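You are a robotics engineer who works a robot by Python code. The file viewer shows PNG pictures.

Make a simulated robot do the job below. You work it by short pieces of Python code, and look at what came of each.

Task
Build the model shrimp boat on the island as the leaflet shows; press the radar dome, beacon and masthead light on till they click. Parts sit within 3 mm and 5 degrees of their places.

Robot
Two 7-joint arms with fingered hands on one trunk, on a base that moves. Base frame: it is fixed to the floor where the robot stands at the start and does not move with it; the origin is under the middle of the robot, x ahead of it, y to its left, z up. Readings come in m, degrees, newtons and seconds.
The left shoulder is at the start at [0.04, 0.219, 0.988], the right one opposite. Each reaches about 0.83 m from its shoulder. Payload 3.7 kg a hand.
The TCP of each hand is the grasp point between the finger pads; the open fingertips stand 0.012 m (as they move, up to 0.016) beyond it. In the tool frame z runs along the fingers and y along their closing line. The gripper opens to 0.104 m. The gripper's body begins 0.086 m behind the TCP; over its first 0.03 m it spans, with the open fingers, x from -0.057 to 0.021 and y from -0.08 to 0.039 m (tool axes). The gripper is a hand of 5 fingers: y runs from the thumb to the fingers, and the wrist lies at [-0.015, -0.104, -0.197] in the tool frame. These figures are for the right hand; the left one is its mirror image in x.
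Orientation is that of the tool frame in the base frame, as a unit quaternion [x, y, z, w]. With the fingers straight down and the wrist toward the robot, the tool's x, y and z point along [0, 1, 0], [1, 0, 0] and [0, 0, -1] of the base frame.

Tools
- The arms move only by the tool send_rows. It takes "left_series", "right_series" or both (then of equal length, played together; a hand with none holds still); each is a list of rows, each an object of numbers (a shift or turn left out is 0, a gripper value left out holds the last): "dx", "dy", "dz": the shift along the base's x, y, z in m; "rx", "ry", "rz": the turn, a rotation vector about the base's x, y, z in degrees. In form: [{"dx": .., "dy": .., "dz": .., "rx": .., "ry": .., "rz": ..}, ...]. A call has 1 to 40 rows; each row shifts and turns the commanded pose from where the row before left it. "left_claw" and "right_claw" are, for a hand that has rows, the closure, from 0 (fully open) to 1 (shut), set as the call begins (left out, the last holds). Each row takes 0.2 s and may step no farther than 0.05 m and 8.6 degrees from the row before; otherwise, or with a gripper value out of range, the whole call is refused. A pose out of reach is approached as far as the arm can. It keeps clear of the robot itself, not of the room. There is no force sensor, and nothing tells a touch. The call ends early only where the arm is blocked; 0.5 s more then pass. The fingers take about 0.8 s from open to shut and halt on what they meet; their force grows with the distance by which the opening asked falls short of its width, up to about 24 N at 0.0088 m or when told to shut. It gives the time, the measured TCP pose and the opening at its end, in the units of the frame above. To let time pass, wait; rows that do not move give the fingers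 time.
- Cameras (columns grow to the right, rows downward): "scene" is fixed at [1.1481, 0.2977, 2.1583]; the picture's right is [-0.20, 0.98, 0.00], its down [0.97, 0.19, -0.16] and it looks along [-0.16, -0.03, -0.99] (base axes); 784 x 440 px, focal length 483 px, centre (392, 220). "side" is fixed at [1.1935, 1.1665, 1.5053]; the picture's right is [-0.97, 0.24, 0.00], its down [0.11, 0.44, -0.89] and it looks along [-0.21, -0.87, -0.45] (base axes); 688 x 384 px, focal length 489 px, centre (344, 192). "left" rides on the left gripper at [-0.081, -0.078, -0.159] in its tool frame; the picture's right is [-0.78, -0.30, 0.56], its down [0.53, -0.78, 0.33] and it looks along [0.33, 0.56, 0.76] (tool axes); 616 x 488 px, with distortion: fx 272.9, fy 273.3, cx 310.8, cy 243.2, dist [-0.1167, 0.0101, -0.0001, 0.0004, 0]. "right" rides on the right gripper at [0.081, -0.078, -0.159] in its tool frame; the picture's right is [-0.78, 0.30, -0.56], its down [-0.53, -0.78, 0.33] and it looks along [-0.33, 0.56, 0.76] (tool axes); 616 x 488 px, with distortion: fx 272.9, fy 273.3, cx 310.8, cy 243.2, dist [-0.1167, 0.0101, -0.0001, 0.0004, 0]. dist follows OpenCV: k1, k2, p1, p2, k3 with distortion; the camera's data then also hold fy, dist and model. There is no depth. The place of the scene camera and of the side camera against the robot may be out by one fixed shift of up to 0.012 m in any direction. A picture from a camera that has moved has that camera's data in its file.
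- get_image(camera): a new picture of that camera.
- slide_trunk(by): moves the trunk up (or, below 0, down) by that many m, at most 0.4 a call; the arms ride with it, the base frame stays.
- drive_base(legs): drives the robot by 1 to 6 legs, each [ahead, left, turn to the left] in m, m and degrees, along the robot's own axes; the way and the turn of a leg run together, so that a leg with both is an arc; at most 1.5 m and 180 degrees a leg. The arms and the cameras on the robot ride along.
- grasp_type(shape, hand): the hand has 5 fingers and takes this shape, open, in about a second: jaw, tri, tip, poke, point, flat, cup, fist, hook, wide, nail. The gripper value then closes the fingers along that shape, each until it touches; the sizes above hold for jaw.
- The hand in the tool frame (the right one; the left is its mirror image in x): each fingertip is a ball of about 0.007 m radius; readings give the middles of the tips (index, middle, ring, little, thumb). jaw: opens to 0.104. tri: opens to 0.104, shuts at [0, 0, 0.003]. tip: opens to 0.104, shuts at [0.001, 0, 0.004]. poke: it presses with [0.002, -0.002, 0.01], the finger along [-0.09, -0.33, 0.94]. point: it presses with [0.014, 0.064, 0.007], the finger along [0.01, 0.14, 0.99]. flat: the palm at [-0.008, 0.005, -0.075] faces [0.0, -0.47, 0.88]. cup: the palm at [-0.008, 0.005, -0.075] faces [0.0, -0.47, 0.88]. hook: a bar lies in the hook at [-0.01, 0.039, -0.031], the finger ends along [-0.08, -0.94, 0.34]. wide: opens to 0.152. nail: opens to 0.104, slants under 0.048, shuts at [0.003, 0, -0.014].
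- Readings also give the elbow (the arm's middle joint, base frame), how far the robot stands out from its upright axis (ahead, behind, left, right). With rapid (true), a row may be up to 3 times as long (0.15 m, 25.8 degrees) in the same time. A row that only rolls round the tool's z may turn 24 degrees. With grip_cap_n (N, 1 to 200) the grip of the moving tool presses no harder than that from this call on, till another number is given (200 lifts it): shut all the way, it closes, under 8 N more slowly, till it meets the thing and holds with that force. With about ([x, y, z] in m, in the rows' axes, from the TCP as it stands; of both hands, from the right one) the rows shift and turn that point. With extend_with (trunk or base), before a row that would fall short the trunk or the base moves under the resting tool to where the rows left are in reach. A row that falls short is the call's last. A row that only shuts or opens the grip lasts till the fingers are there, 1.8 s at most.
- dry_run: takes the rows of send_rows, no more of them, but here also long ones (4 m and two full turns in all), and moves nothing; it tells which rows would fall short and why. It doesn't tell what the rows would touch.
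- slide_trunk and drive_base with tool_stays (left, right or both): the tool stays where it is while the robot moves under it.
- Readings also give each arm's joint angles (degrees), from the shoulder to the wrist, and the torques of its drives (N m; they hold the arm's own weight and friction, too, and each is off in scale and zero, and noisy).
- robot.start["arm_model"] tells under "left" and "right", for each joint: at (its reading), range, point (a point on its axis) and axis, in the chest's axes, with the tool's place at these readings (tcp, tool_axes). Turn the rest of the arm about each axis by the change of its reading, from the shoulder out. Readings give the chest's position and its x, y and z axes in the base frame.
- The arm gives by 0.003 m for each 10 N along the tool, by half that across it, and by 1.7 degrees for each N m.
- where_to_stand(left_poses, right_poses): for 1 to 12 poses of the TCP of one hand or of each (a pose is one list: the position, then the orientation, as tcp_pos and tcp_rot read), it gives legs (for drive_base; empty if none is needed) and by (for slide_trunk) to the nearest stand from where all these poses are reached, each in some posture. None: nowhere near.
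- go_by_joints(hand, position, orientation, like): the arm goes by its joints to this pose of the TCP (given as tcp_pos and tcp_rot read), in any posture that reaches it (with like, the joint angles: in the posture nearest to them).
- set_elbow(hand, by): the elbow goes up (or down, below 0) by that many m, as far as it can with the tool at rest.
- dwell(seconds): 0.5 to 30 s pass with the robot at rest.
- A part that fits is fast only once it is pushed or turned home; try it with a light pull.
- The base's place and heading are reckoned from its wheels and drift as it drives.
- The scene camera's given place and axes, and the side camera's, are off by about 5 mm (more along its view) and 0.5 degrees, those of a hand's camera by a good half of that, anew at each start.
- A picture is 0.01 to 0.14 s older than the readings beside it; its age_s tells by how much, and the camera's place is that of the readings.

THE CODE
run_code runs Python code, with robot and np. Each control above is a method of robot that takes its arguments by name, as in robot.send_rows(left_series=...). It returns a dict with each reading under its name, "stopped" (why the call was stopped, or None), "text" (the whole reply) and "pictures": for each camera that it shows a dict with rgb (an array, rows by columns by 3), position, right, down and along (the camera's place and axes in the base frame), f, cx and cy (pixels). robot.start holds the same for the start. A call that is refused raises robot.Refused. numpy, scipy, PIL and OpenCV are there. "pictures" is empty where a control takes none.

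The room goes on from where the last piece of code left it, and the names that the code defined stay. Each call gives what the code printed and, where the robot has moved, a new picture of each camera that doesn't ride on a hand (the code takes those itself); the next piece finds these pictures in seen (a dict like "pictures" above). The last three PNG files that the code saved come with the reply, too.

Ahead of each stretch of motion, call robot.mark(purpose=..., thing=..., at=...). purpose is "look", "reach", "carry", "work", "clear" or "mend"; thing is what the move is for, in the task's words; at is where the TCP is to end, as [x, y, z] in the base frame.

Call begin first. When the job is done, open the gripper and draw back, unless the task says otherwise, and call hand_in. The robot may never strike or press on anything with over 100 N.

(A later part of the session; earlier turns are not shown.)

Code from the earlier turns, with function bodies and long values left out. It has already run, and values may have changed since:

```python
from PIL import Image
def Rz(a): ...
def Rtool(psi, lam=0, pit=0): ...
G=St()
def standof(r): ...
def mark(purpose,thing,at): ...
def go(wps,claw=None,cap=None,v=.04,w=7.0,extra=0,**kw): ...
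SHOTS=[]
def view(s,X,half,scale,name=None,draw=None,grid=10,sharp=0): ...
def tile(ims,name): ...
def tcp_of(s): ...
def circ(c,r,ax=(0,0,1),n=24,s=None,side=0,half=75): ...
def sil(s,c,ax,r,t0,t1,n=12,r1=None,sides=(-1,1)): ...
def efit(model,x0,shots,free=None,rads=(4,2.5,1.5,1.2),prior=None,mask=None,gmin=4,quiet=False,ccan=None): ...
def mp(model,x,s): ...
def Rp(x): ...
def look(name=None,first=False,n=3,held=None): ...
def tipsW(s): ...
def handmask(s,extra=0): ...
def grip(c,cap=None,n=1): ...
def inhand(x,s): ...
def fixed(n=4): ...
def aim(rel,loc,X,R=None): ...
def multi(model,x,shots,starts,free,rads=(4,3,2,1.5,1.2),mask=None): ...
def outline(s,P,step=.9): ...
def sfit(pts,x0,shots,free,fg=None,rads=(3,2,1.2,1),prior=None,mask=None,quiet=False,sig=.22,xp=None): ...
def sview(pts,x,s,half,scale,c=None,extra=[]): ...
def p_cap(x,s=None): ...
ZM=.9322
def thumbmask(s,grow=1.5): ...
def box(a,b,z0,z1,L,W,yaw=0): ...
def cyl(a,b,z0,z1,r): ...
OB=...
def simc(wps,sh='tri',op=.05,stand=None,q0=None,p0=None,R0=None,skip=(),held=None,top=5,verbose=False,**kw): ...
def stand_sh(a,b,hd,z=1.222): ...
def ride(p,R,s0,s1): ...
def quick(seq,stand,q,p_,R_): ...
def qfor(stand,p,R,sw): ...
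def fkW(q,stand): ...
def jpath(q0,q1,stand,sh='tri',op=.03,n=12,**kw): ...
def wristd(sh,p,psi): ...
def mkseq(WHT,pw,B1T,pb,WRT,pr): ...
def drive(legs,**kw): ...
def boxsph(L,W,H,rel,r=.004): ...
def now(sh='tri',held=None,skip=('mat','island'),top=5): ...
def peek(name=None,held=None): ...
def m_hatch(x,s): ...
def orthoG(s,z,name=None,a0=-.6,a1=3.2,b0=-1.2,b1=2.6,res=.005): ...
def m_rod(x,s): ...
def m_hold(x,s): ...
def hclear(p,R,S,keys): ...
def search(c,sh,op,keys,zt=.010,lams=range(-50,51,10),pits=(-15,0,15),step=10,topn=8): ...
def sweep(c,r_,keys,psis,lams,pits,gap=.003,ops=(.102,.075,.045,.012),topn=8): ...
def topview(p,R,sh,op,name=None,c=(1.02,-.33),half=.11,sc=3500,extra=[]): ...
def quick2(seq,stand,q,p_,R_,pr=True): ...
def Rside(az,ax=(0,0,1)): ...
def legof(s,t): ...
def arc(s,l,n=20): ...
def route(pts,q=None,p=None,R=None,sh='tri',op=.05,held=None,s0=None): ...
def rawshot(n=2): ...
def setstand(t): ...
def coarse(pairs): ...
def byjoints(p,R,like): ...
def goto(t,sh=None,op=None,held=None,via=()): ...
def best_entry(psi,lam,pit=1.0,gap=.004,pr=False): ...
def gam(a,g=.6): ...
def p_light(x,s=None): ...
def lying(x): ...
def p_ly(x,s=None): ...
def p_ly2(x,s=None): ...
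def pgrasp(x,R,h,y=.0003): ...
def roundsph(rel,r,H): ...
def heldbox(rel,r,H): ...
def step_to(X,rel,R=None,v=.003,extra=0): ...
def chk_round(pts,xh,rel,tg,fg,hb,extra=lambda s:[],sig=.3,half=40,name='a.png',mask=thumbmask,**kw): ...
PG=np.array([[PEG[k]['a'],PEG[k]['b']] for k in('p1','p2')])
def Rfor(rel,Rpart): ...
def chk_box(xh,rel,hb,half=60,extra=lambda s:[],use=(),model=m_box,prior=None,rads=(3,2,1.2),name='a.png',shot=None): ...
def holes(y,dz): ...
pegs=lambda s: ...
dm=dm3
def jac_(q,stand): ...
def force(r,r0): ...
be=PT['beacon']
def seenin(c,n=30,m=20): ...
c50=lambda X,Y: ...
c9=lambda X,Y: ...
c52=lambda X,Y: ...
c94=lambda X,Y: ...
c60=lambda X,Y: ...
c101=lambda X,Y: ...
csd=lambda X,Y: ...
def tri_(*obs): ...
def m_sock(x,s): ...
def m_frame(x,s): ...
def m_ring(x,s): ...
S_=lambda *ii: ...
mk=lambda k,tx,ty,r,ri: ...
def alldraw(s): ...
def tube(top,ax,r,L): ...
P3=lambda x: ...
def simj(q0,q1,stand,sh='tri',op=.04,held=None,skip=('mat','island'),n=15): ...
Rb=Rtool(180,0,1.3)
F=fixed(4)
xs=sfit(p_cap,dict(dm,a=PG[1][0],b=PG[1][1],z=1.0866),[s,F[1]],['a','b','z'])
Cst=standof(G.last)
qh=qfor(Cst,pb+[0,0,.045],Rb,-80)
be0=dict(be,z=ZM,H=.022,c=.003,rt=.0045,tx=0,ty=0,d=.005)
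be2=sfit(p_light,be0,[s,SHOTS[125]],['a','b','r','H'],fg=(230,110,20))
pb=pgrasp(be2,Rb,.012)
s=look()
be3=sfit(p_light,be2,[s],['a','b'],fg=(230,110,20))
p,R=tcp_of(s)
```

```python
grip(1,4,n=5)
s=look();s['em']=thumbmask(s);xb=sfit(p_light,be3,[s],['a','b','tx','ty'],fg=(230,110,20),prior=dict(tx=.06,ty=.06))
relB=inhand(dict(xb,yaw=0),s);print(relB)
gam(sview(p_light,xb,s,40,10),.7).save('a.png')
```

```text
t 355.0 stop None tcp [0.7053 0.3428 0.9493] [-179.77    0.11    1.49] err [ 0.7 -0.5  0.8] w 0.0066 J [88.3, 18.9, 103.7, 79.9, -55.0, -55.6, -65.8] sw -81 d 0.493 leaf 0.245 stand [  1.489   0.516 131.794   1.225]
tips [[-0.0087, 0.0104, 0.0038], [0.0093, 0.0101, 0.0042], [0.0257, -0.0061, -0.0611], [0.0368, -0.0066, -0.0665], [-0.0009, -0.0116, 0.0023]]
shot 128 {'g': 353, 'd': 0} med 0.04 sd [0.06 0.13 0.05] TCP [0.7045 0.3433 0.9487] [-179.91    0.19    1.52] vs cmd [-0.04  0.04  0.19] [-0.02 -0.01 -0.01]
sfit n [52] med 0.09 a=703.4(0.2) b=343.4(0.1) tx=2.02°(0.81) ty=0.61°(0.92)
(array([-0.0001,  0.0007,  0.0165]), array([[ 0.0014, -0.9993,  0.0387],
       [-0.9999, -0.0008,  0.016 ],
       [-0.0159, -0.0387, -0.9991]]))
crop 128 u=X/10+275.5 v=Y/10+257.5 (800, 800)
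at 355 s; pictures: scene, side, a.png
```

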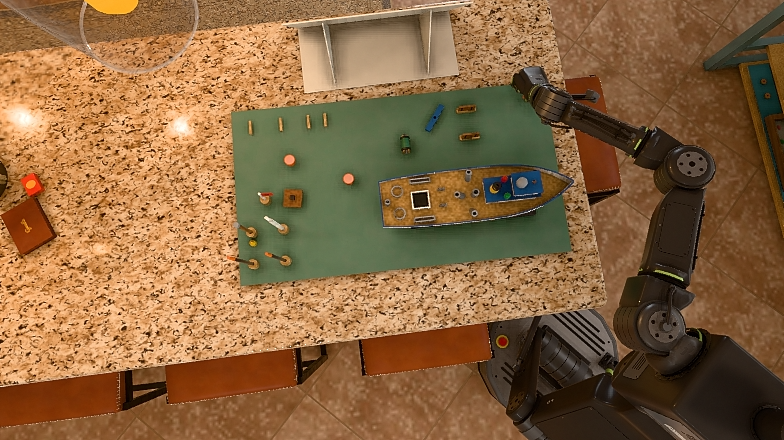

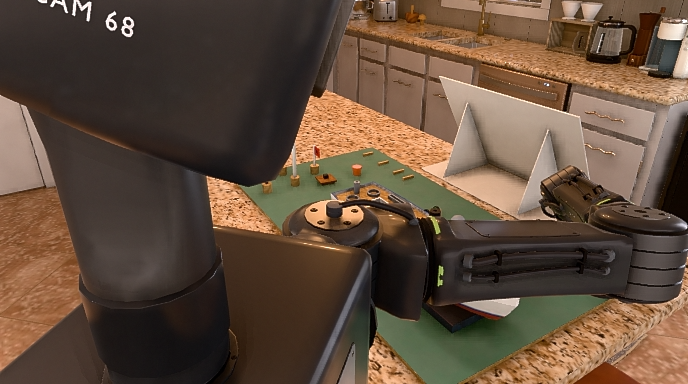

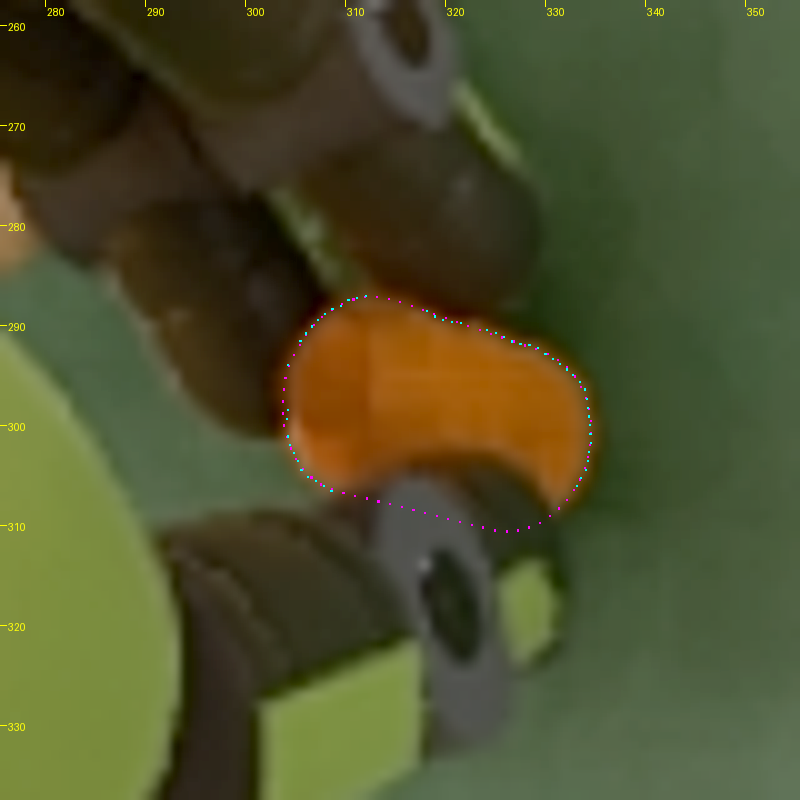

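```python
xb=sfit(p_light,be3,[s],['a','b'],fg=(230,110,20));relB=inhand(dict(xb,yaw=0),s);print(relB[0])
OB.pop('beacon');heldB=np.array([np.r_[relB[0]+relB[1]@[0,0,z],.007] for z in(.006,.016)])
hb=np.array([relB[0]+relB[1]@[.009*np.cos(t),.009*np.sin(t),z] for t in np.linspace(0,6.28,9) for z in(0,.023)])
R2=Rz(162-180).as_matrix()@relB[1].T;tgB=np.array([*PG[0],1.0955]);p2_=aim(relB,[0,0,0],tgB+[0,0,.009],R2)
wp=[(G.p+[0,0,.04],G.R),(np.array([.82,.32,1.11]),Rtool(172,0,1.3)),(p2_+[-.025,.004,.014],R2),(p2_,R2)]
simc(wp,'tri',.012,skip=('mat','island'),held=heldB)
mark('carry','beacon',p2_-[0,0,.018])
go(wp)
y=chk_round(p_light,xb,relB,tgB,(230,110,20),hb,extra=pegs,half=50);now(held=heldB)
```

```text
sfit n [51] med 0.16 a=703.6(0.1) b=343.2(0.1)
[0.0001 0.0005 0.0165]
rows 11 margin [54. 35. 45. 15. 84. 17. 53.] dmax 0.495 end q [ 116.   18.   75.  129.  -80.  -98. -119.] sw -71 | p1/held@10 8.0 dome/held@10 12.1 whroof/held@10 17.0 wh/held@10 23.5 p2/held@10 23.9
t 357.6 stop None tcp [0.9714 0.2797 1.1214] [162.08   0.1    1.7 ] err [1.  1.  0.4] w 0.0074 J [117.4, 16.9, 73.9, 129.6, -80.8, -97.6, -118.7] sw -70 d 0.297 leaf 0.471 stand [  1.489   0.516 131.783   1.221]
shot 129 {'g': 417, 'd': 74} med 0.07 sd [0.06 0.13 0.05] TCP [0.9706 0.2797 1.1217] [162.12   0.15   1.62] vs cmd [0.11 0.91 0.74] [0.07 0.08 0.03]
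sfit n [42] med 0.12 a=969.1(0.4) b=279.7(0.2) z=1105.9(0.7) tx=-0.43°(0.73) ty=1.72°(1.24)
off [-0.41  0.72 10.44]
crop 129 u=X/8+264.5 v=Y/8+246.5 (800, 800)
p1/held 8.7 dome/held 13.2 whroof/held 17.7 wh/held 24.2 p2/held 25.1
at 358 s; pictures: scene, side, a.png
```

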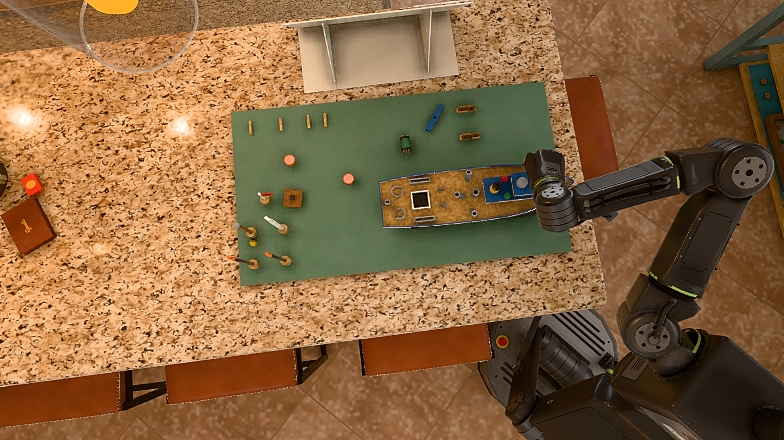

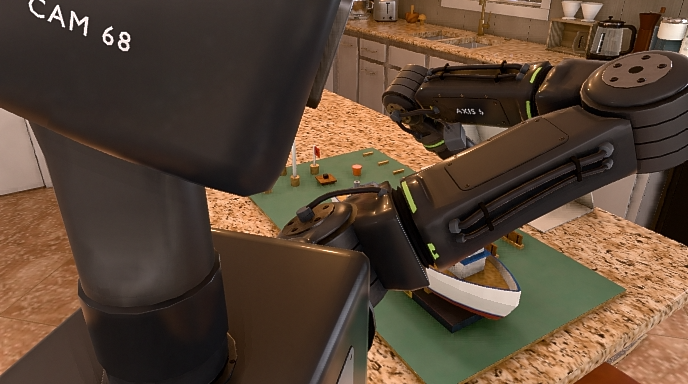

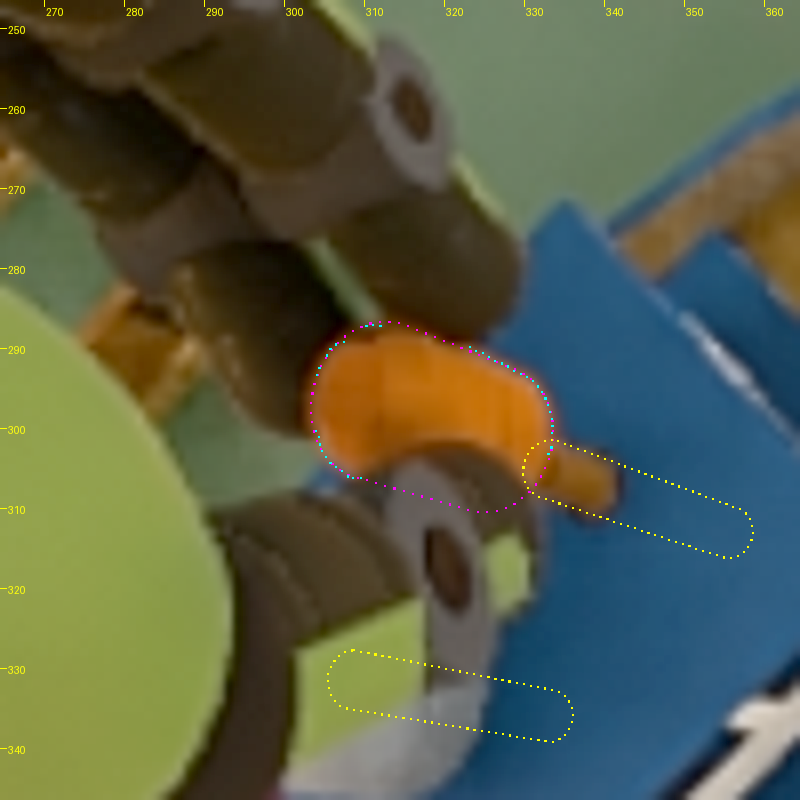

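```python
relB=inhand(dict(y,yaw=0,tx=y['tx']*.5,ty=y['ty']*.5),SHOTS[-1])
go([(G.p+[.0004,-.0006,-.009],G.R)],v=.004)
y=chk_round(p_light,xb,relB,tgB,(230,110,20),hb,extra=pegs,half=50);r00=G.last
```

```text
t 358.7 stop None tcp [0.971  0.2771 1.1126] [162.25   0.01   1.46] err [ 0.1 -2.  -0.1] w 0.0074 J [116.9, 17.9, 75.5, 130.0, -79.7, -97.1, -119.9] sw -70 d 0.295 leaf 0.469 stand [  1.489   0.516 131.786   1.221]
shot 130 {'g': 373, 'd': 65} med 0.07 sd [0.06 0.13 0.05] TCP [0.9715 0.2779 1.1121] [162.17   0.12   1.42] vs cmd [ 0.54 -1.15 -0.63] [-0.03 -0.2   0.05]
sfit n [41] med 0.12 a=970.2(0.4) b=277.9(0.2) z=1096.2(0.7) tx=-0.35°(0.78) ty=0.97°(1.31)
off [ 0.67 -1.04  0.67]
crop 130 u=X/8+264.5 v=Y/8+246.5 (800, 800)
at 359 s; pictures: scene, side, a.png
```

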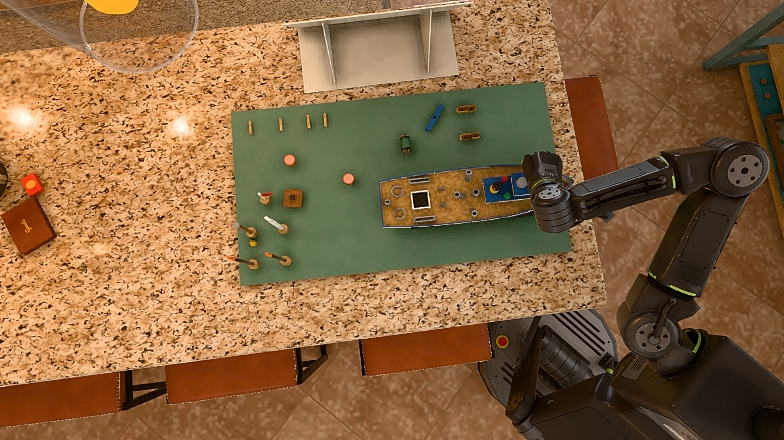

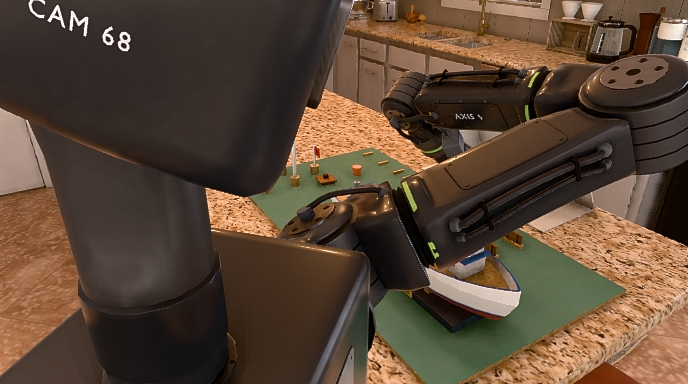

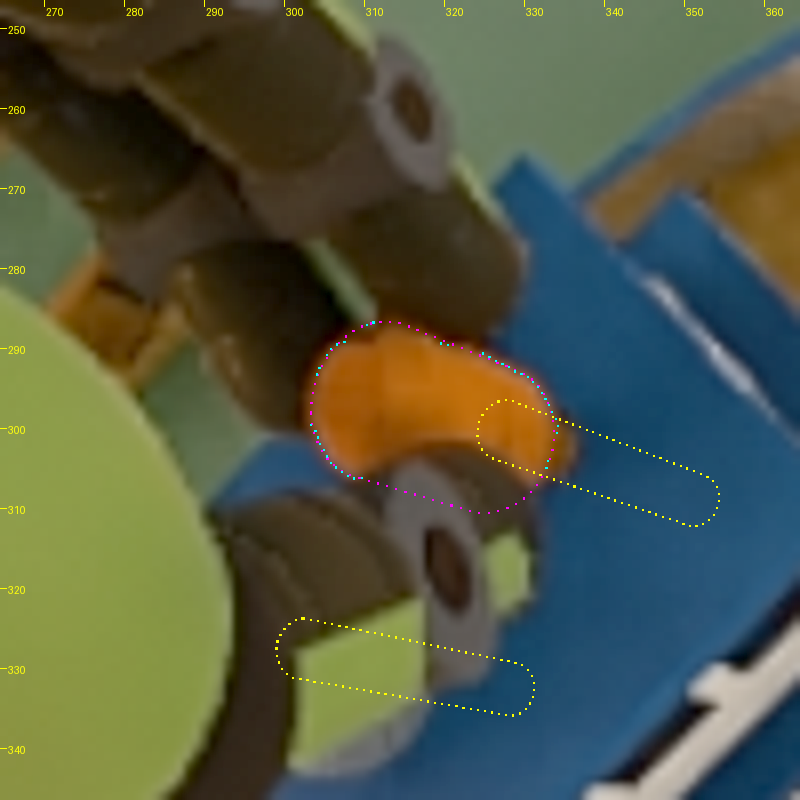

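```python
p0=G.p.copy()
go([(p0+[-.0005,.0008,-.0003],G.R),(p0+[-.0005,.0008,-.0048],G.R)],v=.0025)
y=chk_round(p_light,xb,relB,tgB,(230,110,20),hb,extra=pegs,half=50);print(force(G.last,r00))
```

```text
t 360.1 stop None tcp [0.9698 0.28   1.1072] [162.26   0.1    1.54] err [-1.2  1.3 -0.1] w 0.0074 J [116.6, 17.9, 76.4, 130.3, -79.0, -96.8, -120.2] sw -70 d 0.293 leaf 0.468 stand [  1.489   0.516 131.792   1.221]
shot 131 {'g': 463, 'd': 93} med 0.08 sd [0.05 0.11 0.04] TCP [0.9709 0.2787 1.1078] [162.17   0.14   1.41] vs cmd [-0.12 -0.05  0.46] [-0.02  0.    0.  ]
sfit n [45] med 0.11 a=969.3(0.4) b=278.6(0.2) z=1092.0(0.7) tx=-0.84°(0.74) ty=2.51°(1.13)
off [-0.18 -0.34 -3.52]
crop 131 u=X/8+264.5 v=Y/8+246.5 (800, 800)
(array([-0.9,  1.7, -1.1]), np.float64(-0.6))
at 360 s; pictures: scene, side, a.png
```

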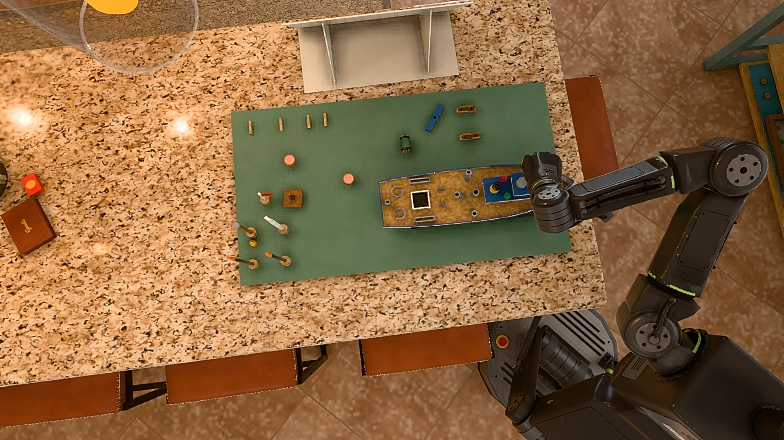

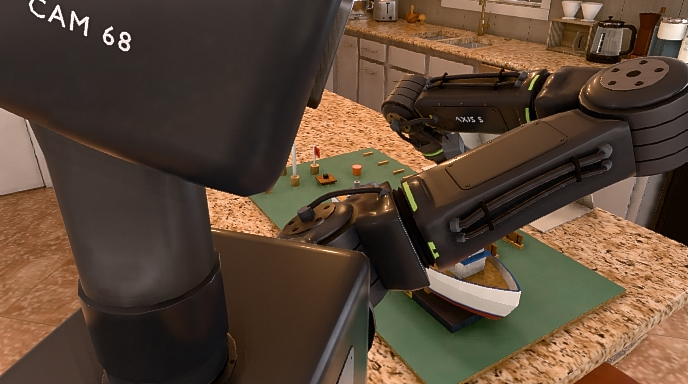

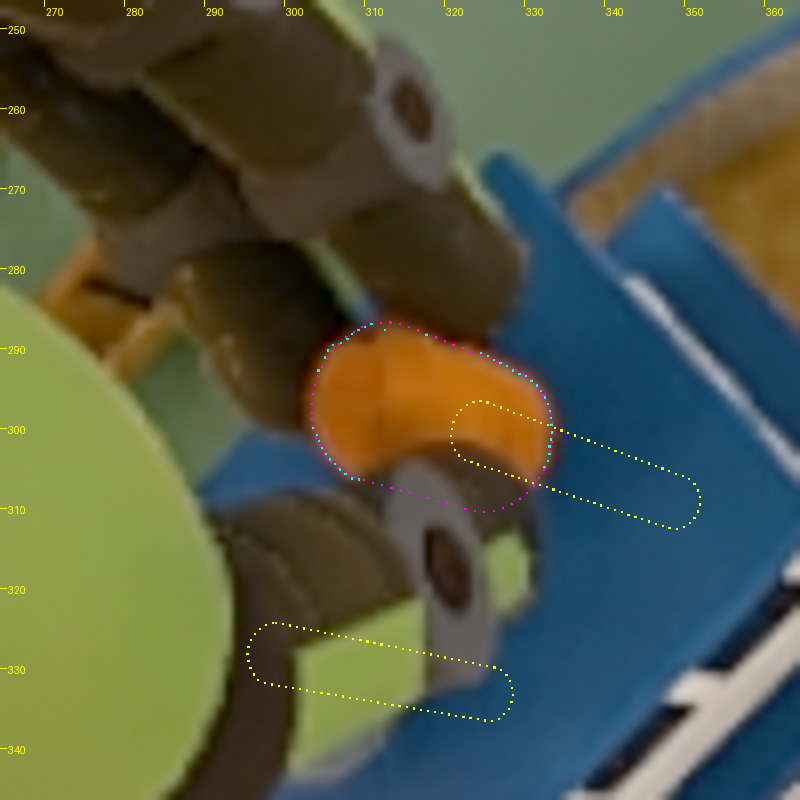

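```python
mark('work','beacon',G.p-[0,0,.0055])
zc=G.p[2]-.0115
go([(G.p+[.0002,.0002,-.0115],G.R)],v=.0025,claw=1,cap=15)
y=chk_round(p_light,xb,relB,[*PG[0],1.0865],(230,110,20),hb,extra=pegs,half=50);print(force(G.last,r00),'lag',(G.p[2]-zc)*1e3,G.last['left_fingertips'])
```

```text
t 361.6 stop None tcp [0.9716 0.2796 1.1012] [162.09   0.34   1.62] err [0.5 0.7 4.9] w 0.0068 J [116.1, 18.3, 77.8, 130.8, -77.6, -96.4, -121.2] sw -69 d 0.291 leaf 0.467 stand [  1.489   0.516 131.789   1.222]
shot 132 {'g': 378, 'd': 65} med 0.09 sd [0.06 0.12 0.05] TCP [0.9713 0.2792 1.1009] [162.16   0.36   1.67] vs cmd [0.24 0.26 4.59] [-0.13  0.31 -0.01]
sfit n [45] med 0.17 a=969.1(0.4) b=278.8(0.2) z=1086.3(0.7) tx=0.13°(0.90) ty=1.45°(1.27)
off [-0.41 -0.12 -0.24]
crop 132 u=X/8+262.5 v=Y/8+246.5 (800, 800)
(array([-0.8, -0.3, -9.7]), np.float64(-9.1)) lag 4.594037431840725 [[-0.0083, 0.009, 0.003], [0.0093, 0.0101, 0.0034], [0.0253, -0.0037, -0.0648], [0.0368, -0.0059, -0.0698], [0.0004, -0.01, 0.0023]]
at 362 s; pictures: scene, side, a.png
```

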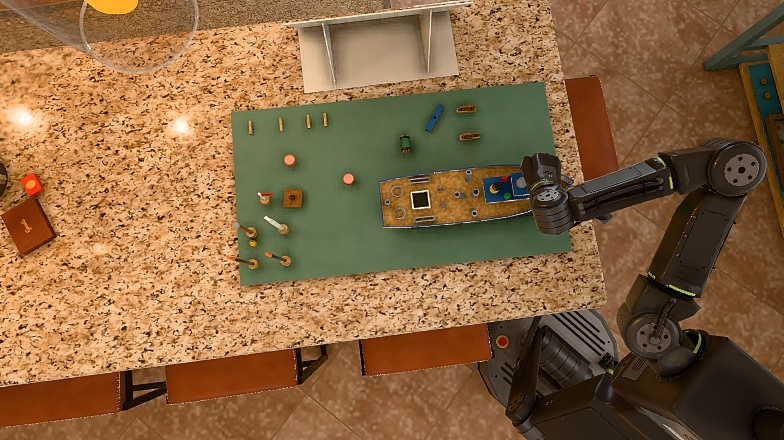

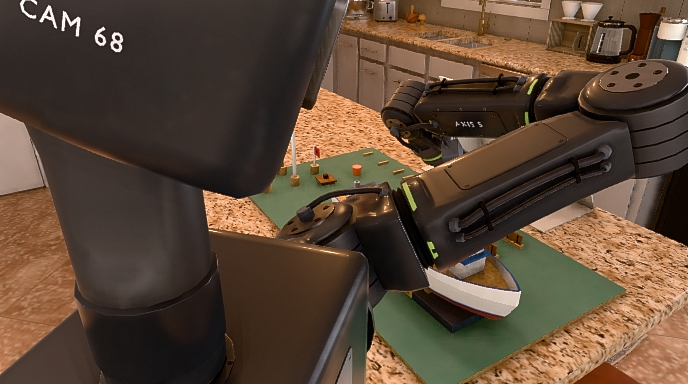

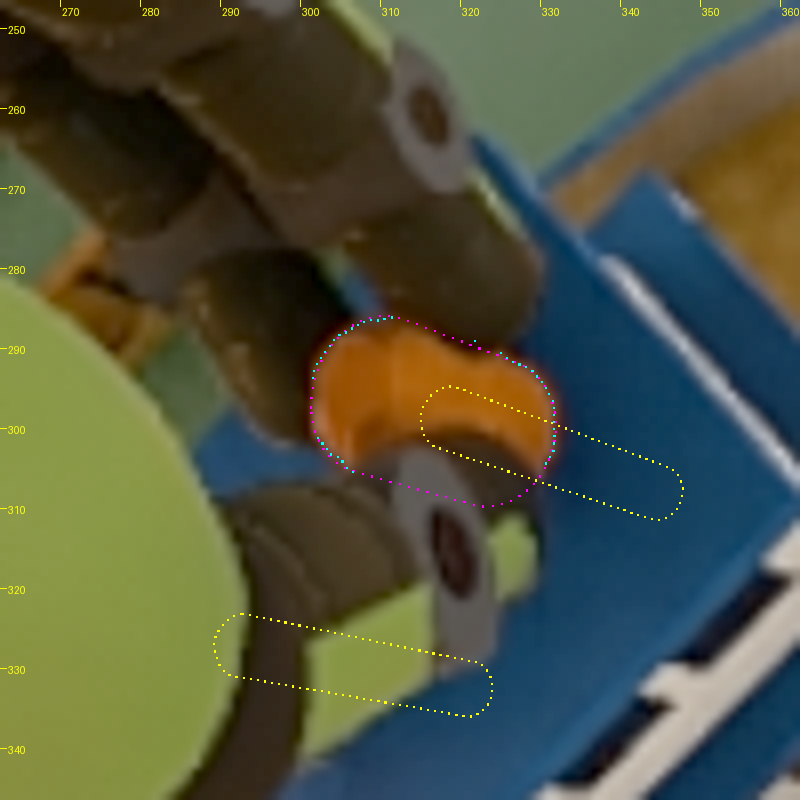

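```python
p0=G.p.copy()
go([(p0+[0,0,-.0025],G.R)],v=.0025);print(force(G.last,r00))
go([(G.p+[0,0,.0068],G.R)],v=.005)
s=look(held=hb);print(force(G.last,r00));zA=G.p[2]
grip(1,2,n=2)
go([(G.p+[0,0,.006],G.R)],v=.002)
s=look(held=hb);s['em']=thumbmask(s);print(force(G.last,r00),'rose',(G.p[2]-zA)*1e3,G.last['left_fingertips'])
xs=dict(xb,a=PG[0][0],b=PG[0][1],z=1.0865)
gam(view(s,[*PG[0],1.095],40,10,draw=[outline(s,p_light(xs,s),1.2)[0]]),.7).save('a.png')
```

```text
t 362.3 stop None tcp [0.9717 0.2796 1.1007] [162.09   0.43   1.86] err [0.3 0.4 2.3] w 0.0064 J [116.0, 18.3, 78.0, 130.9, -77.3, -96.3, -121.3] sw -69 d 0.291 leaf 0.467 stand [  1.489   0.516 131.795   1.222]
(array([ -0.1,   0.2, -14.3]), np.float64(-14.2))
t 363.0 stop None tcp [0.9718 0.2796 1.1016] [162.26   0.18   1.46] err [ 0.4  0.4 -3.6] w 0.0063 J [116.1, 18.1, 77.5, 130.9, -78.0, -96.5, -121.0] sw -70 d 0.291 leaf 0.468 stand [  1.489   0.516 131.795   1.222]
shot 133 {'g': 374, 'd': 74} med 0.06 sd [0.06 0.12 0.05] TCP [0.9715 0.2791 1.1013] [162.18   0.24   1.48] vs cmd [ 0.18 -0.04 -3.89] [ 0.06 -0.22  0.02]
(array([ 0.8,  0.3, -1.4]), np.float64(-1.9))
t 363.8 stop None tcp [0.9712 0.2792 1.1009] [162.26   0.18   1.46] err [-0.3  0.1 -0.4] w 0.0062 J [116.1, 18.2, 77.5, 130.8, -78.0, -96.5, -121.0] sw -70 d 0.291 leaf 0.467 stand [  1.489   0.516 131.793   1.222]
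tips [[-0.0092, 0.0102, 0.0037], [0.0092, 0.0108, 0.0038], [0.0247, -0.0047, -0.0654], [0.0369, -0.0061, -0.0703], [-0.0003, -0.0109, 0.0026]]
t 365.0 stop None tcp [0.9708 0.2789 1.106 ] [162.1    0.02   1.46] err [-0.7 -0.3 -1.3] w 0.0062 J [116.4, 18.0, 76.7, 130.5, -78.7, -96.8, -120.4] sw -70 d 0.292 leaf 0.468 stand [  1.489   0.516 131.793   1.221]
shot 134 {'g': 386, 'd': 71} med 0.07 sd [0.06 0.12 0.05] TCP [0.9708 0.2789 1.1058] [162.14   0.15   1.4 ] vs cmd [-0.74 -0.21 -1.42] [ 0.06 -0.11 -0.04]
(array([0.4, 0.8, 3.8]), np.float64(3.5)) rose 4.580599227810289 [[-0.0092, 0.0102, 0.0037], [0.0092, 0.0108, 0.0038], [0.0249, -0.0062, -0.0599], [0.0356, -0.0077, -0.0664], [0.0001, -0.0121, 0.0029]]
crop 134 u=X/10+281.5 v=Y/10+259.5 (800, 800)
at 365 s; pictures: scene, side, a.png
```

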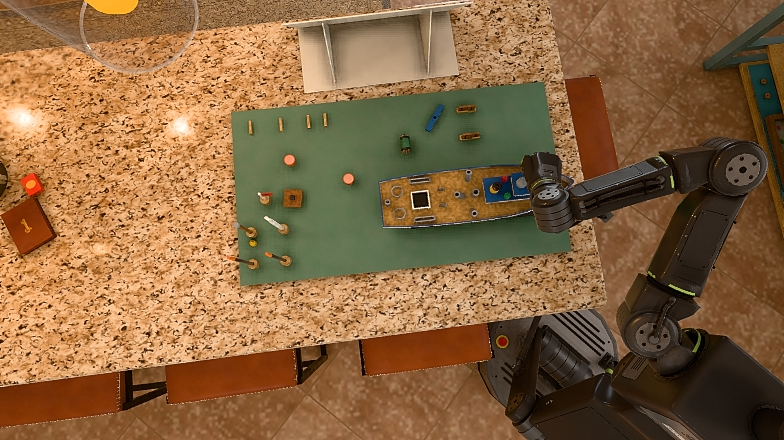

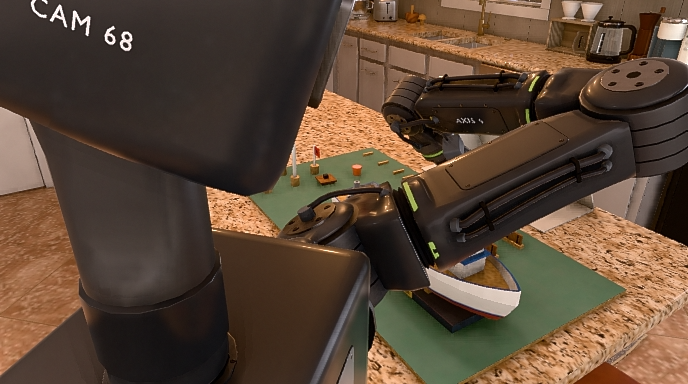

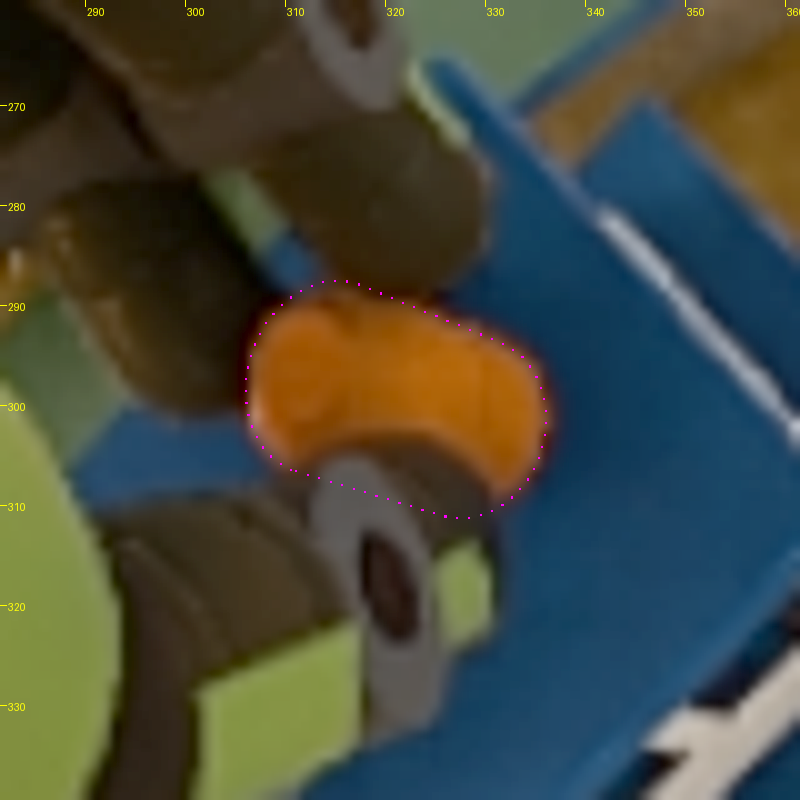

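```python
OB['beacon']=cyl(*PG[0],1.0865,1.109,.007)
def m_winch(x,s):
    ax=Rp(x)[:,0];c=P3(x);o=sil(s,c,ax,x['r'],-x['Li']+.004,x['Li']-.004,14);sg=np.sign((s['C']-c)@ax)
    for t in (-sg*x['Lo'],sg*x['Li']): o.append(circ(c+ax*t,x['rf'],ax,24,s,1,80))
    o.append(circ(c-sg*ax*x['Li'],x['r'],ax,20,s,1,65))
    return o
for i in (1,2,59,58,64,125): SHOTS[i]['em']=handmask(SHOTS[i])
print(tri_((SHOTS[101],(454.3,199.8)),(SHOTS[2],(560.5,187.0))),tri_((SHOTS[101],(456.8,239.5)),(SHOTS[2],(578,220.5))))
wi=dict(a=.795,b=.01,z=.952,yaw=0,tx=0,ty=0,r=.011,rf=.014,Li=.014,Lo=.017)
wi=multi(m_winch,wi,S_(101,2,59,64,125),[dict(a=.795+i,b=.01+j,z=.952+k) for i in(-.003,0,.003) for j in(-.003,0,.003) for k in(0,)],['a','b','z','yaw'],rads=(3,2,1.5))
wi=efit(m_winch,wi,S_(101,2,59,64,125),['a','b','z','yaw','r','rf','Li','Lo'],rads=(2,1.5,1.2))
tile([gam(view(k,P3(wi),24,10,draw=[mp(m_winch,wi,k)]),.75) for k in S_(101,2,59,125)],'a.png')
```

```text
[0.8049 0.019  0.997 ] [np.float64(6.2), np.float64(5.9)]
[ 0.8003 -0.0056  0.8885] [np.float64(6.2), np.float64(6.4)]
[0.8049 0.019  0.997 ] [ 0.8003 -0.0056  0.8885]
fit n [46, 48, 41, 50, 0] med 0.24 a=800.1(0.1) b=7.6(0.1) z=951.1(0.1) yaw=-0.41°(0.62)
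fit n [51, 56, 59, 56, 0] med 0.14 a=799.7(0.1) b=8.5(0.1) z=949.7(0.1) yaw=-0.50°(0.37) r=9.8(0.1) rf=12.2(0.2) Li=15.4(0.1) Lo=18.9(0.2)
crop 101 u=X/10+430.5 v=Y/10+192.5 (480, 480)
crop 2 u=X/10+545.5 v=Y/10+180.5 (480, 480)
crop 59 u=X/10+145.5 v=Y/10+155.5 (480, 480)
crop 125 u=X/10+210.5 v=Y/10+350.5 (480, 480)
at 365 s; pictures: a.png
```

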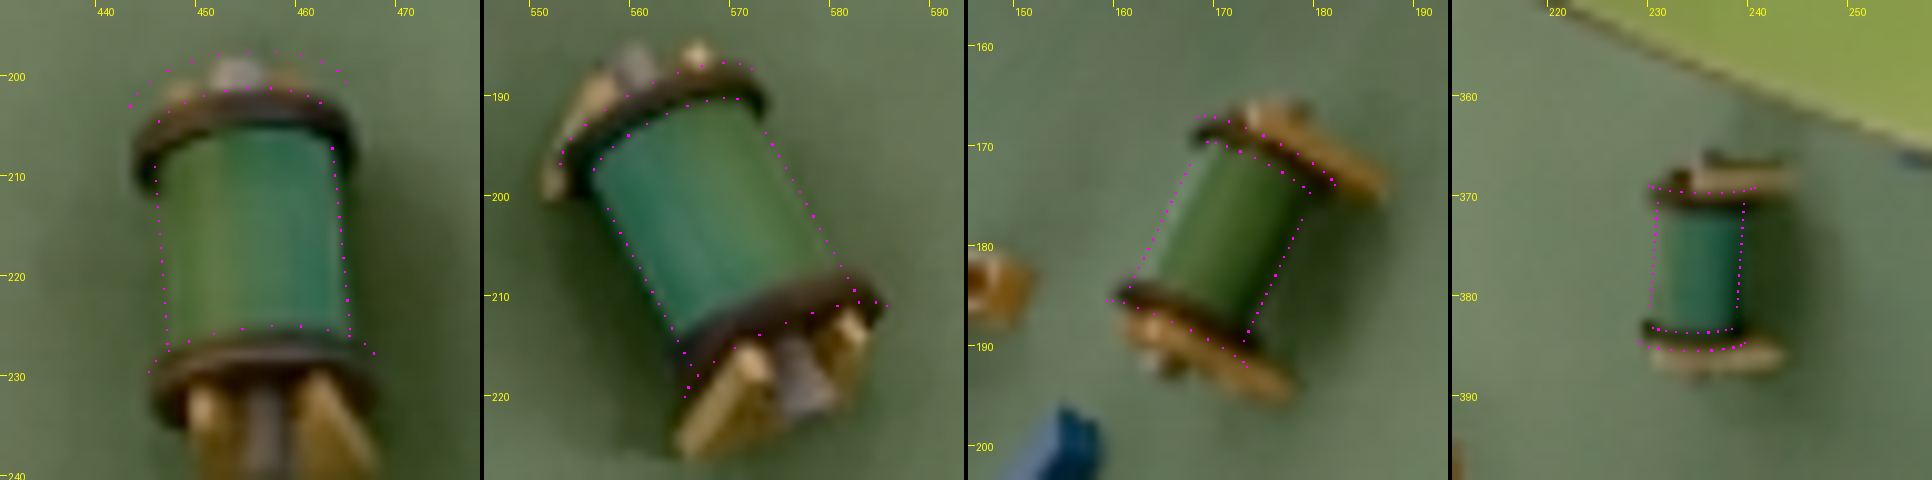

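```python
SHOTS[125]['em']=None
print(tri_((SHOTS[101],(454.3,199.8)),(SHOTS[2],(578,220.5))),tri_((SHOTS[101],(456.8,239.5)),(SHOTS[2],(560.5,187.0))))
wi.update(Li=.0135,Lo=.0165,rf=.012,r=.0095,a=.8015,z=.9497)
wi=multi(m_winch,wi,S_(101,2,59,64,125),[dict(a=.8015+i,z=.9497+k) for i in(-.001,0,.001) for k in(-.001,0,.001)],['a','b','z','yaw'],rads=(2,1.5))
wi=efit(m_winch,wi,S_(101,2,59,64,125),['a','b','z','yaw','r','rf','Li','Lo'],rads=(1.5,1.2))
tile([gam(view(k,P3(wi),24,10,draw=[mp(m_winch,wi,k)]),.75) for k in S_(101,2,59,125)],'a.png')
```

```text
[0.7778 0.0093 0.9513] [np.float64(0.1), np.float64(0.1)]
[0.8272 0.0076 0.9496] [np.float64(0.1), np.float64(0.1)]
[0.7778 0.0093 0.9513] [0.8272 0.0076 0.9496]
fit n [61, 62, 61, 60, 56] med 0.24 a=802.0(0.1) b=8.6(0.1) z=949.2(0.1) yaw=-1.04°(0.50)
fit n [61, 62, 61, 61, 55] med 0.20 a=802.0(0.1) b=8.6(0.1) z=949.0(0.1) yaw=-1.12°(0.41) r=9.5(0.1) rf=12.2(0.2) Li=13.1(0.1) Lo=16.7(0.1)
crop 101 u=X/10+430.5 v=Y/10+194.5 (480, 480)
crop 2 u=X/10+544.5 v=Y/10+179.5 (480, 480)
crop 59 u=X/10+146.5 v=Y/10+154.5 (480, 480)
crop 125 u=X/10+210.5 v=Y/10+352.5 (480, 480)
at 365 s; pictures: a.png
```

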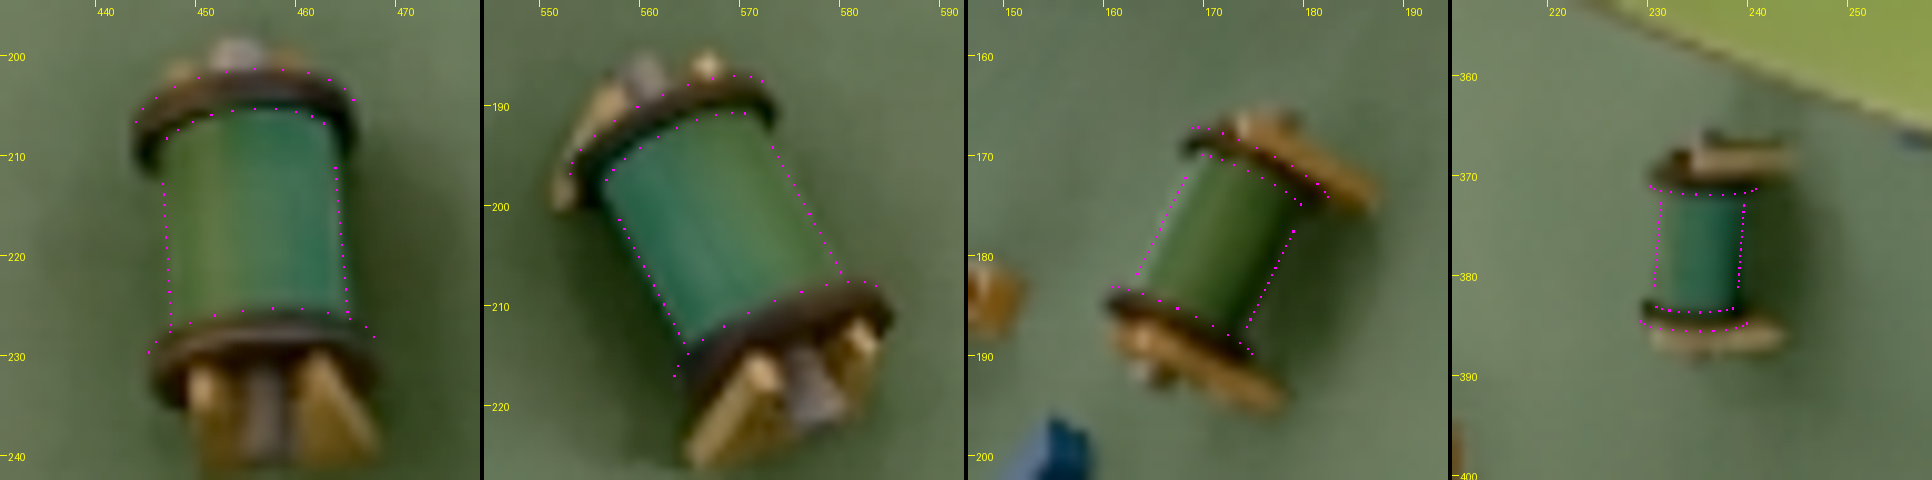

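```python
Cst=standof(G.last)
OB['winch']=box(wi['a'],wi['b'],ZM,wi['z']+.0122,.05,.025)
pu=G.p+[0,0,.04];q,_,_=simc([(pu,G.R)],'tri',.024,skip=('mat','island','beacon','p1'))
Rw=Rtool(268.7,0,12);pw=P3(wi)-Rw@[0,-.0005,.0035]
Rwp=Rtool(270,0,-10);pwp=np.array([.9690,.075,1.0347])-Rwp@[0,-.0005,.0035]
for sw in (-90,-75,-60,-45):
    qh=qfor(Cst,pw+[0,0,.05],Rw,sw);print(sw,np.round(qh));simj(q,qh,Cst,op=.03)
    q2,_,_=simc([(pw,Rw)],'tri',.034,stand=Cst,q0=qh,p0=pw+[0,0,.05],R0=Rw,skip=('mat','island','winch'))
    q3,_,_=simc([(pw+[0,0,.04],Rw),(np.array([.86,.03,1.07]),Rtool(269,0,0)),(pwp+[-.03,0,.05],Rwp),(pwp+[0,0,.03],Rwp),(pwp,Rwp)],'tri',.021,stand=Cst,q0=q2,p0=pw,R0=Rw,skip=('mat','island','winch'))
print('cart')
wp=[(pu,G.R),(np.array([.88,.16,1.13]),Rtool(215,0,6)),(pw+[0,.01,.10],Rtool(262,0,12)),(pw+[0,0,.05],Rw)]
q2,_,_=simc(wp,'tri',.03,skip=('mat','island','beacon','p1'))
```

```text
rows 2 margin [51. 39. 74. 15. 80. 16. 54.] dmax 0.309 end q [ 119.   16.   70.  127.  -84.  -99. -115.] sw -70 | dome/thumb@0 13.1 whroof/thumb@0 18.4 wh/thumb@0 24.9 p2/thumb@0 25.2 cabin/thumb@0 50.7
-90 [  84.   45.   97.   63. -118.  -45.   43.]
path [[0.97, 0.28, 1.15], [0.96, 0.23, 1.1], [0.93, 0.18, 1.07], [0.89, 0.11, 1.04], [0.84, 0.05, 1.01]] zmin 1.003 | funnel/thumb@0.4 -2 dome/thumb@0.2 -1 os2/middle@0.5 -1 hull/middle@0.6 1
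rows 2 margin [ 90.  69.  43.  58.  46.  72. 125.] dmax 0.549 end q [  76.   46.  104.   60. -118.  -42.   47.] sw -91 | beacon/fore@1 10.9 whroof/fore@1 18.8 dome/fore@1 19.7 p1/fore@1 23.7 wh/fore@1 26.8
rows 9 margin [ 52.  58.  46.  40.  46.  61. 127.] dmax 0.546 end q [ 117.   37.   87.  104. -109.  -45.    0.] sw -65 | bs/thumb@8 3.1 co/index@8 5.0 crP/index@8 5.8 crS/middle@8 5.8 hull/index@8 6.6
-75 [  94.   47.  102.   63. -136.  -38.   50.]
path [[0.97, 0.28, 1.15], [0.97, 0.23, 1.1], [0.95, 0.18, 1.06], [0.92, 0.11, 1.03], [0.85, 0.04, 1.01]] zmin 1.003 | funnel/thumb@0.4 -14 os2/index@0.5 -12 hull/index@0.6 -8 red/index@0.3 -7
rows 2 margin [ 80.  70.  37.  58.  28.  78. 118.] dmax 0.549 end q [  86.   48.  110.   60. -136.  -36.   54.] sw -77 | beacon/fore@1 28.1 dome/fore@1 32.4 whroof/fore@1 37.3 p1/fore@1 41.0 wh/fore@1 44.7
rows 9 margin [ 34.  56.  40.  40.  28.  72. 119.] dmax 0.546 end q [ 136.   36.   89.  104. -131.  -31.   13.] sw -45 | bs/thumb@8 3.1 co/index@8 5.0 crP/index@8 5.8 crS/middle@8 5.8 hull/index@8 6.6
-60 [ 105.   49.  107.   63. -158.  -34.   61.]
path [[0.97, 0.28, 1.15], [0.98, 0.24, 1.1], [0.98, 0.18, 1.06], [0.94, 0.11, 1.03], [0.87, 0.04, 1.01]] zmin 1.003 | hull/index@0.7 -15 dome/middle@0.1 -11 whroof/index@0.2 -10 cabin/index@0.4 -10
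rows 2 margin [ 69.  73.  32.  58.   6.  82. 106.] dmax 0.549 end q [  96.   50.  115.   60. -158.  -32.   66.] sw -62 | beacon/fore@1 41.9 dome/fore@1 43.9 hull/little@1 45.7 cross/thumb@1 46.7 whroof/fore@1 50.8
rows 9 margin [ 20.  56.  35.  40.   6.  78. 108.] dmax 0.546 end q [ 149.   36.   90.  104. -156.  -24.   33.] sw -31 | bs/thumb@8 3.1 co/index@8 5.0 crP/index@8 5.8 crS/middle@8 5.8 hull/index@8 6.6
-45 [116.  51. 112.  63. 177. -33.  76.]
path [[0.97, 0.28, 1.15], [0.78, 0.22, 1.27], [0.78, 0.12, 1.42], [0.91, -0.01, 1.37], [0.92, -0.04, 1.11]] zmin 1.003 | hull/thumb@0.9 23 winch/thumb@1.0 28 beacon/thumb@0.0 30 dome/thumb@0.0 34
rows 2 margin [ 59.  76.  27.  58. -13.  83.  92.] dmax 0.549 end q [106.  54. 120.  60. 177. -31.  80.] sw -47 | hull/little@1 45.7 cross/thumb@1 46.7 dome/fore@1 52.1 beacon/fore@1 54.8 slP/little@1 58.1
rows 9 margin [ 10.  55.  30.  40. -15.  80.  93.] dmax 0.546 end q [159.  36.  91. 104. 179. -23.  54.] sw -21 | bs/thumb@8 3.1 co/index@8 5.0 crP/index@8 5.8 crS/middle@8 5.8 hull/index@8 6.6
cart
rows 18 margin [52. 38. 56. 15. 61. 17. 55.] dmax 0.542 end q [  73.   45.   91.   62. -103.  -53.   39.] sw -105 | dome/thumb@0 15.1 whroof/thumb@0 20.8 wh/thumb@0 27.3 winch/thumb@17 27.4 p2/thumb@0 27.5
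at 365 s; pictures: none, as the robot has not moved
```

```python
pu=G.p+[0,0,.065];q,_,_=simc([(pu,G.R)],'tri',.024,skip=('mat','island','beacon','p1'))
for lam,pit in ((0,4),(0,12),(-8,4)):
  Rw=Rtool(268.7,lam,pit);pw=P3(wi)-Rw@[0,-.0005,.0035];Rwp=Rtool(270,lam,-10);pwp=np.array([.9690,.075,1.0347])-Rwp@[0,-.0005,.0035]
  for sw in (-85,-72):
    ph=pw+[0,0,.15]
    qh=qfor(Cst,ph,Rw,sw);print(lam,pit,sw,np.round(qh));simj(q,qh,Cst,op=.03)
    q2,_,_=simc([(pw,Rw)],'tri',.034,stand=Cst,q0=qh,p0=ph,R0=Rw,skip=('mat','island','winch'))
    q3,_,_=simc([(pw+[0,0,.04],Rw),(np.array([.86,.03,1.07]),Rtool(269,lam,0)),(pwp+[-.03,0,.05],Rwp),(pwp+[0,0,.03],Rwp),(pwp,Rwp)],'tri',.021,stand=Cst,q0=q2,p0=pw,R0=Rw,skip=('mat','island','winch'))
```

```text
rows 2 margin [50. 38. 76. 16. 77. 14. 56.] dmax 0.319 end q [ 120.   15.   66.  125.  -87. -101. -113.] sw -71 | dome/thumb@0 15.8 whroof/thumb@0 24.6 p2/thumb@0 28.8 wh/thumb@0 31.1 cabin/thumb@0 57.0
0 4 -85 [ 104.   50.   81.   56. -120.  -59.   35.]
path [[0.97, 0.28, 1.17], [0.95, 0.23, 1.15], [0.92, 0.17, 1.13], [0.89, 0.11, 1.12], [0.84, 0.05, 1.11]] zmin 1.103 | dome/index@0.2 39 beacon/index@0.1 44 funnel/thumb@0.4 45 whroof/index@0.3 47
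rows 5 margin [ 69.  73.  42.  53.  44.  58. 129.] dmax 0.559 end q [  83.   51.  105.   55. -119.  -46.   43.] sw -83 | beacon/fore@4 25.1 dome/fore@4 30.5 p1/fore@4 39.0 whroof/fore@4 40.9 p2/fore@4 44.1
rows 9 margin [ 51.  58.  45.  40.  45.  62. 131.] dmax 0.556 end q [ 118.   37.   87.  104. -110.  -44.    1.] sw -64 | bs/thumb@8 3.1 co/index@8 5.0 crP/index@8 5.8 crS/middle@8 5.8 hull/index@8 6.6
0 4 -72 [ 113.   49.   85.   56. -134.  -54.   40.]
path [[0.97, 0.28, 1.17], [0.96, 0.23, 1.15], [0.94, 0.18, 1.13], [0.9, 0.11, 1.11], [0.85, 0.05, 1.1]] zmin 1.102 | dome/index@0.2 30 funnel/middle@0.4 35 beacon/index@0.1 39 whroof/index@0.3 39
rows 5 margin [ 60.  73.  38.  53.  30.  63. 124.] dmax 0.559 end q [  91.   53.  109.   55. -133.  -41.   48.] sw -71 | beacon/fore@4 40.6 dome/fore@4 42.2 hull/little@4 46.4 cross/thumb@4 49.4 whroof/fore@4 54.2
rows 9 margin [ 37.  57.  41.  40.  31.  70. 126.] dmax 0.556 end q [ 133.   36.   88.  104. -126.  -33.   10.] sw -48 | bs/thumb@8 3.1 co/index@8 5.0 crP/index@8 5.8 crS/middle@8 5.8 hull/index@8 6.6
0 12 -85 [ 100.   45.   84.   62. -125.  -50.   39.]
path [[0.97, 0.28, 1.17], [0.96, 0.23, 1.14], [0.93, 0.17, 1.12], [0.9, 0.11, 1.11], [0.84, 0.05, 1.1]] zmin 1.102 | dome/index@0.2 30 funnel/thumb@0.4 34 whroof/index@0.3 37 beacon/index@0.1 38
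rows 5 margin [ 72.  68.  41.  58.  39.  66. 123.] dmax 0.549 end q [  79.   46.  106.   60. -123.  -40.   49.] sw -86 | beacon/fore@4 16.8 dome/fore@4 24.0 whroof/fore@4 25.5 p1/fore@4 29.9 wh/fore@4 33.0
rows 9 margin [ 46.  58.  44.  40.  40.  65. 125.] dmax 0.546 end q [ 124.   37.   88.  104. -115.  -40.    3.] sw -58 | bs/thumb@8 3.1 co/index@8 5.0 crP/index@8 5.8 crS/middle@8 5.8 hull/index@8 6.6
0 12 -72 [ 109.   45.   89.   62. -141.  -45.   45.]
path [[0.97, 0.28, 1.17], [0.97, 0.23, 1.14], [0.95, 0.18, 1.12], [0.91, 0.11, 1.1], [0.85, 0.04, 1.1]] zmin 1.099 | dome/index@0.2 21 funnel/middle@0.4 21 whroof/index@0.3 30 beacon/index@0.1 32
rows 5 margin [ 63.  68.  36.  58.  24.  71. 116.] dmax 0.549 end q [  87.   48.  111.   60. -139.  -35.   56.] sw -74 | beacon/fore@4 30.2 dome/fore@4 34.2 whroof/fore@4 39.8 p1/fore@4 43.1 hull/little@4 45.7
rows 9 margin [ 32.  56.  39.  40.  25.  74. 118.] dmax 0.546 end q [ 138.   36.   89.  104. -134.  -30.   16.] sw -42 | bs/thumb@8 3.1 co/index@8 5.0 crP/index@8 5.8 crS/middle@8 5.8 hull/index@8 6.6
-8 4 -85 [ 103.   47.   81.   66. -110.  -53.   30.]
path [[0.97, 0.28, 1.17], [0.95, 0.23, 1.15], [0.92, 0.17, 1.13], [0.88, 0.11, 1.11], [0.84, 0.05, 1.1]] zmin 1.103 | dome/thumb@0.3 38 funnel/thumb@0.4 42 beacon/index@0.1 45 whroof/index@0.3 48
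rows 5 margin [ 69.  70.  41.  63.  55.  64. 137.] dmax 0.537 end q [  85.   49.  106.   65. -107.  -38.   35.] sw -81 | beacon/fore@4 25.0 dome/fore@4 26.8 hull/palm@4 32.6 whroof/fore@4 38.0 p1/fore@4 39.0
rows 9 margin [ 50.  58.  44.  35.  56.  63. 138.] dmax 0.534 end q [119.  37.  86. 109. -94. -44. -11.] sw -63 | bs/thumb@8 3.1 co/middle@8 3.9 hull/middle@8 5.4 crP/index@8 5.5 crS/middle@8 6.2
-8 4 -72 [ 113.   46.   85.   66. -123.  -46.   34.]
path [[0.97, 0.28, 1.17], [0.96, 0.23, 1.15], [0.93, 0.17, 1.13], [0.9, 0.11, 1.11], [0.84, 0.05, 1.1]] zmin 1.101 | dome/index@0.2 32 funnel/thumb@0.4 35 beacon/index@0.1 40 whroof/index@0.3 40
rows 5 margin [ 59.  70.  38.  63.  41.  71. 132.] dmax 0.537 end q [  94.   51.  109.   65. -122.  -32.   40.] sw -69 | hull/palm@4 32.6 dome/fore@4 40.6 beacon/fore@4 41.1 slP/palm@4 44.4 whroof/fore@4 50.0
rows 9 margin [ 31.  55.  41.  35.  42.  76. 133.] dmax 0.534 end q [ 139.   36.   87.  109. -111.  -27.   -5.] sw -42 | bs/thumb@8 3.1 co/middle@8 3.9 hull/middle@8 5.4 crP/index@8 5.5 crS/middle@8 6.2
at 365 s; pictures: none, as the robot has not moved
```

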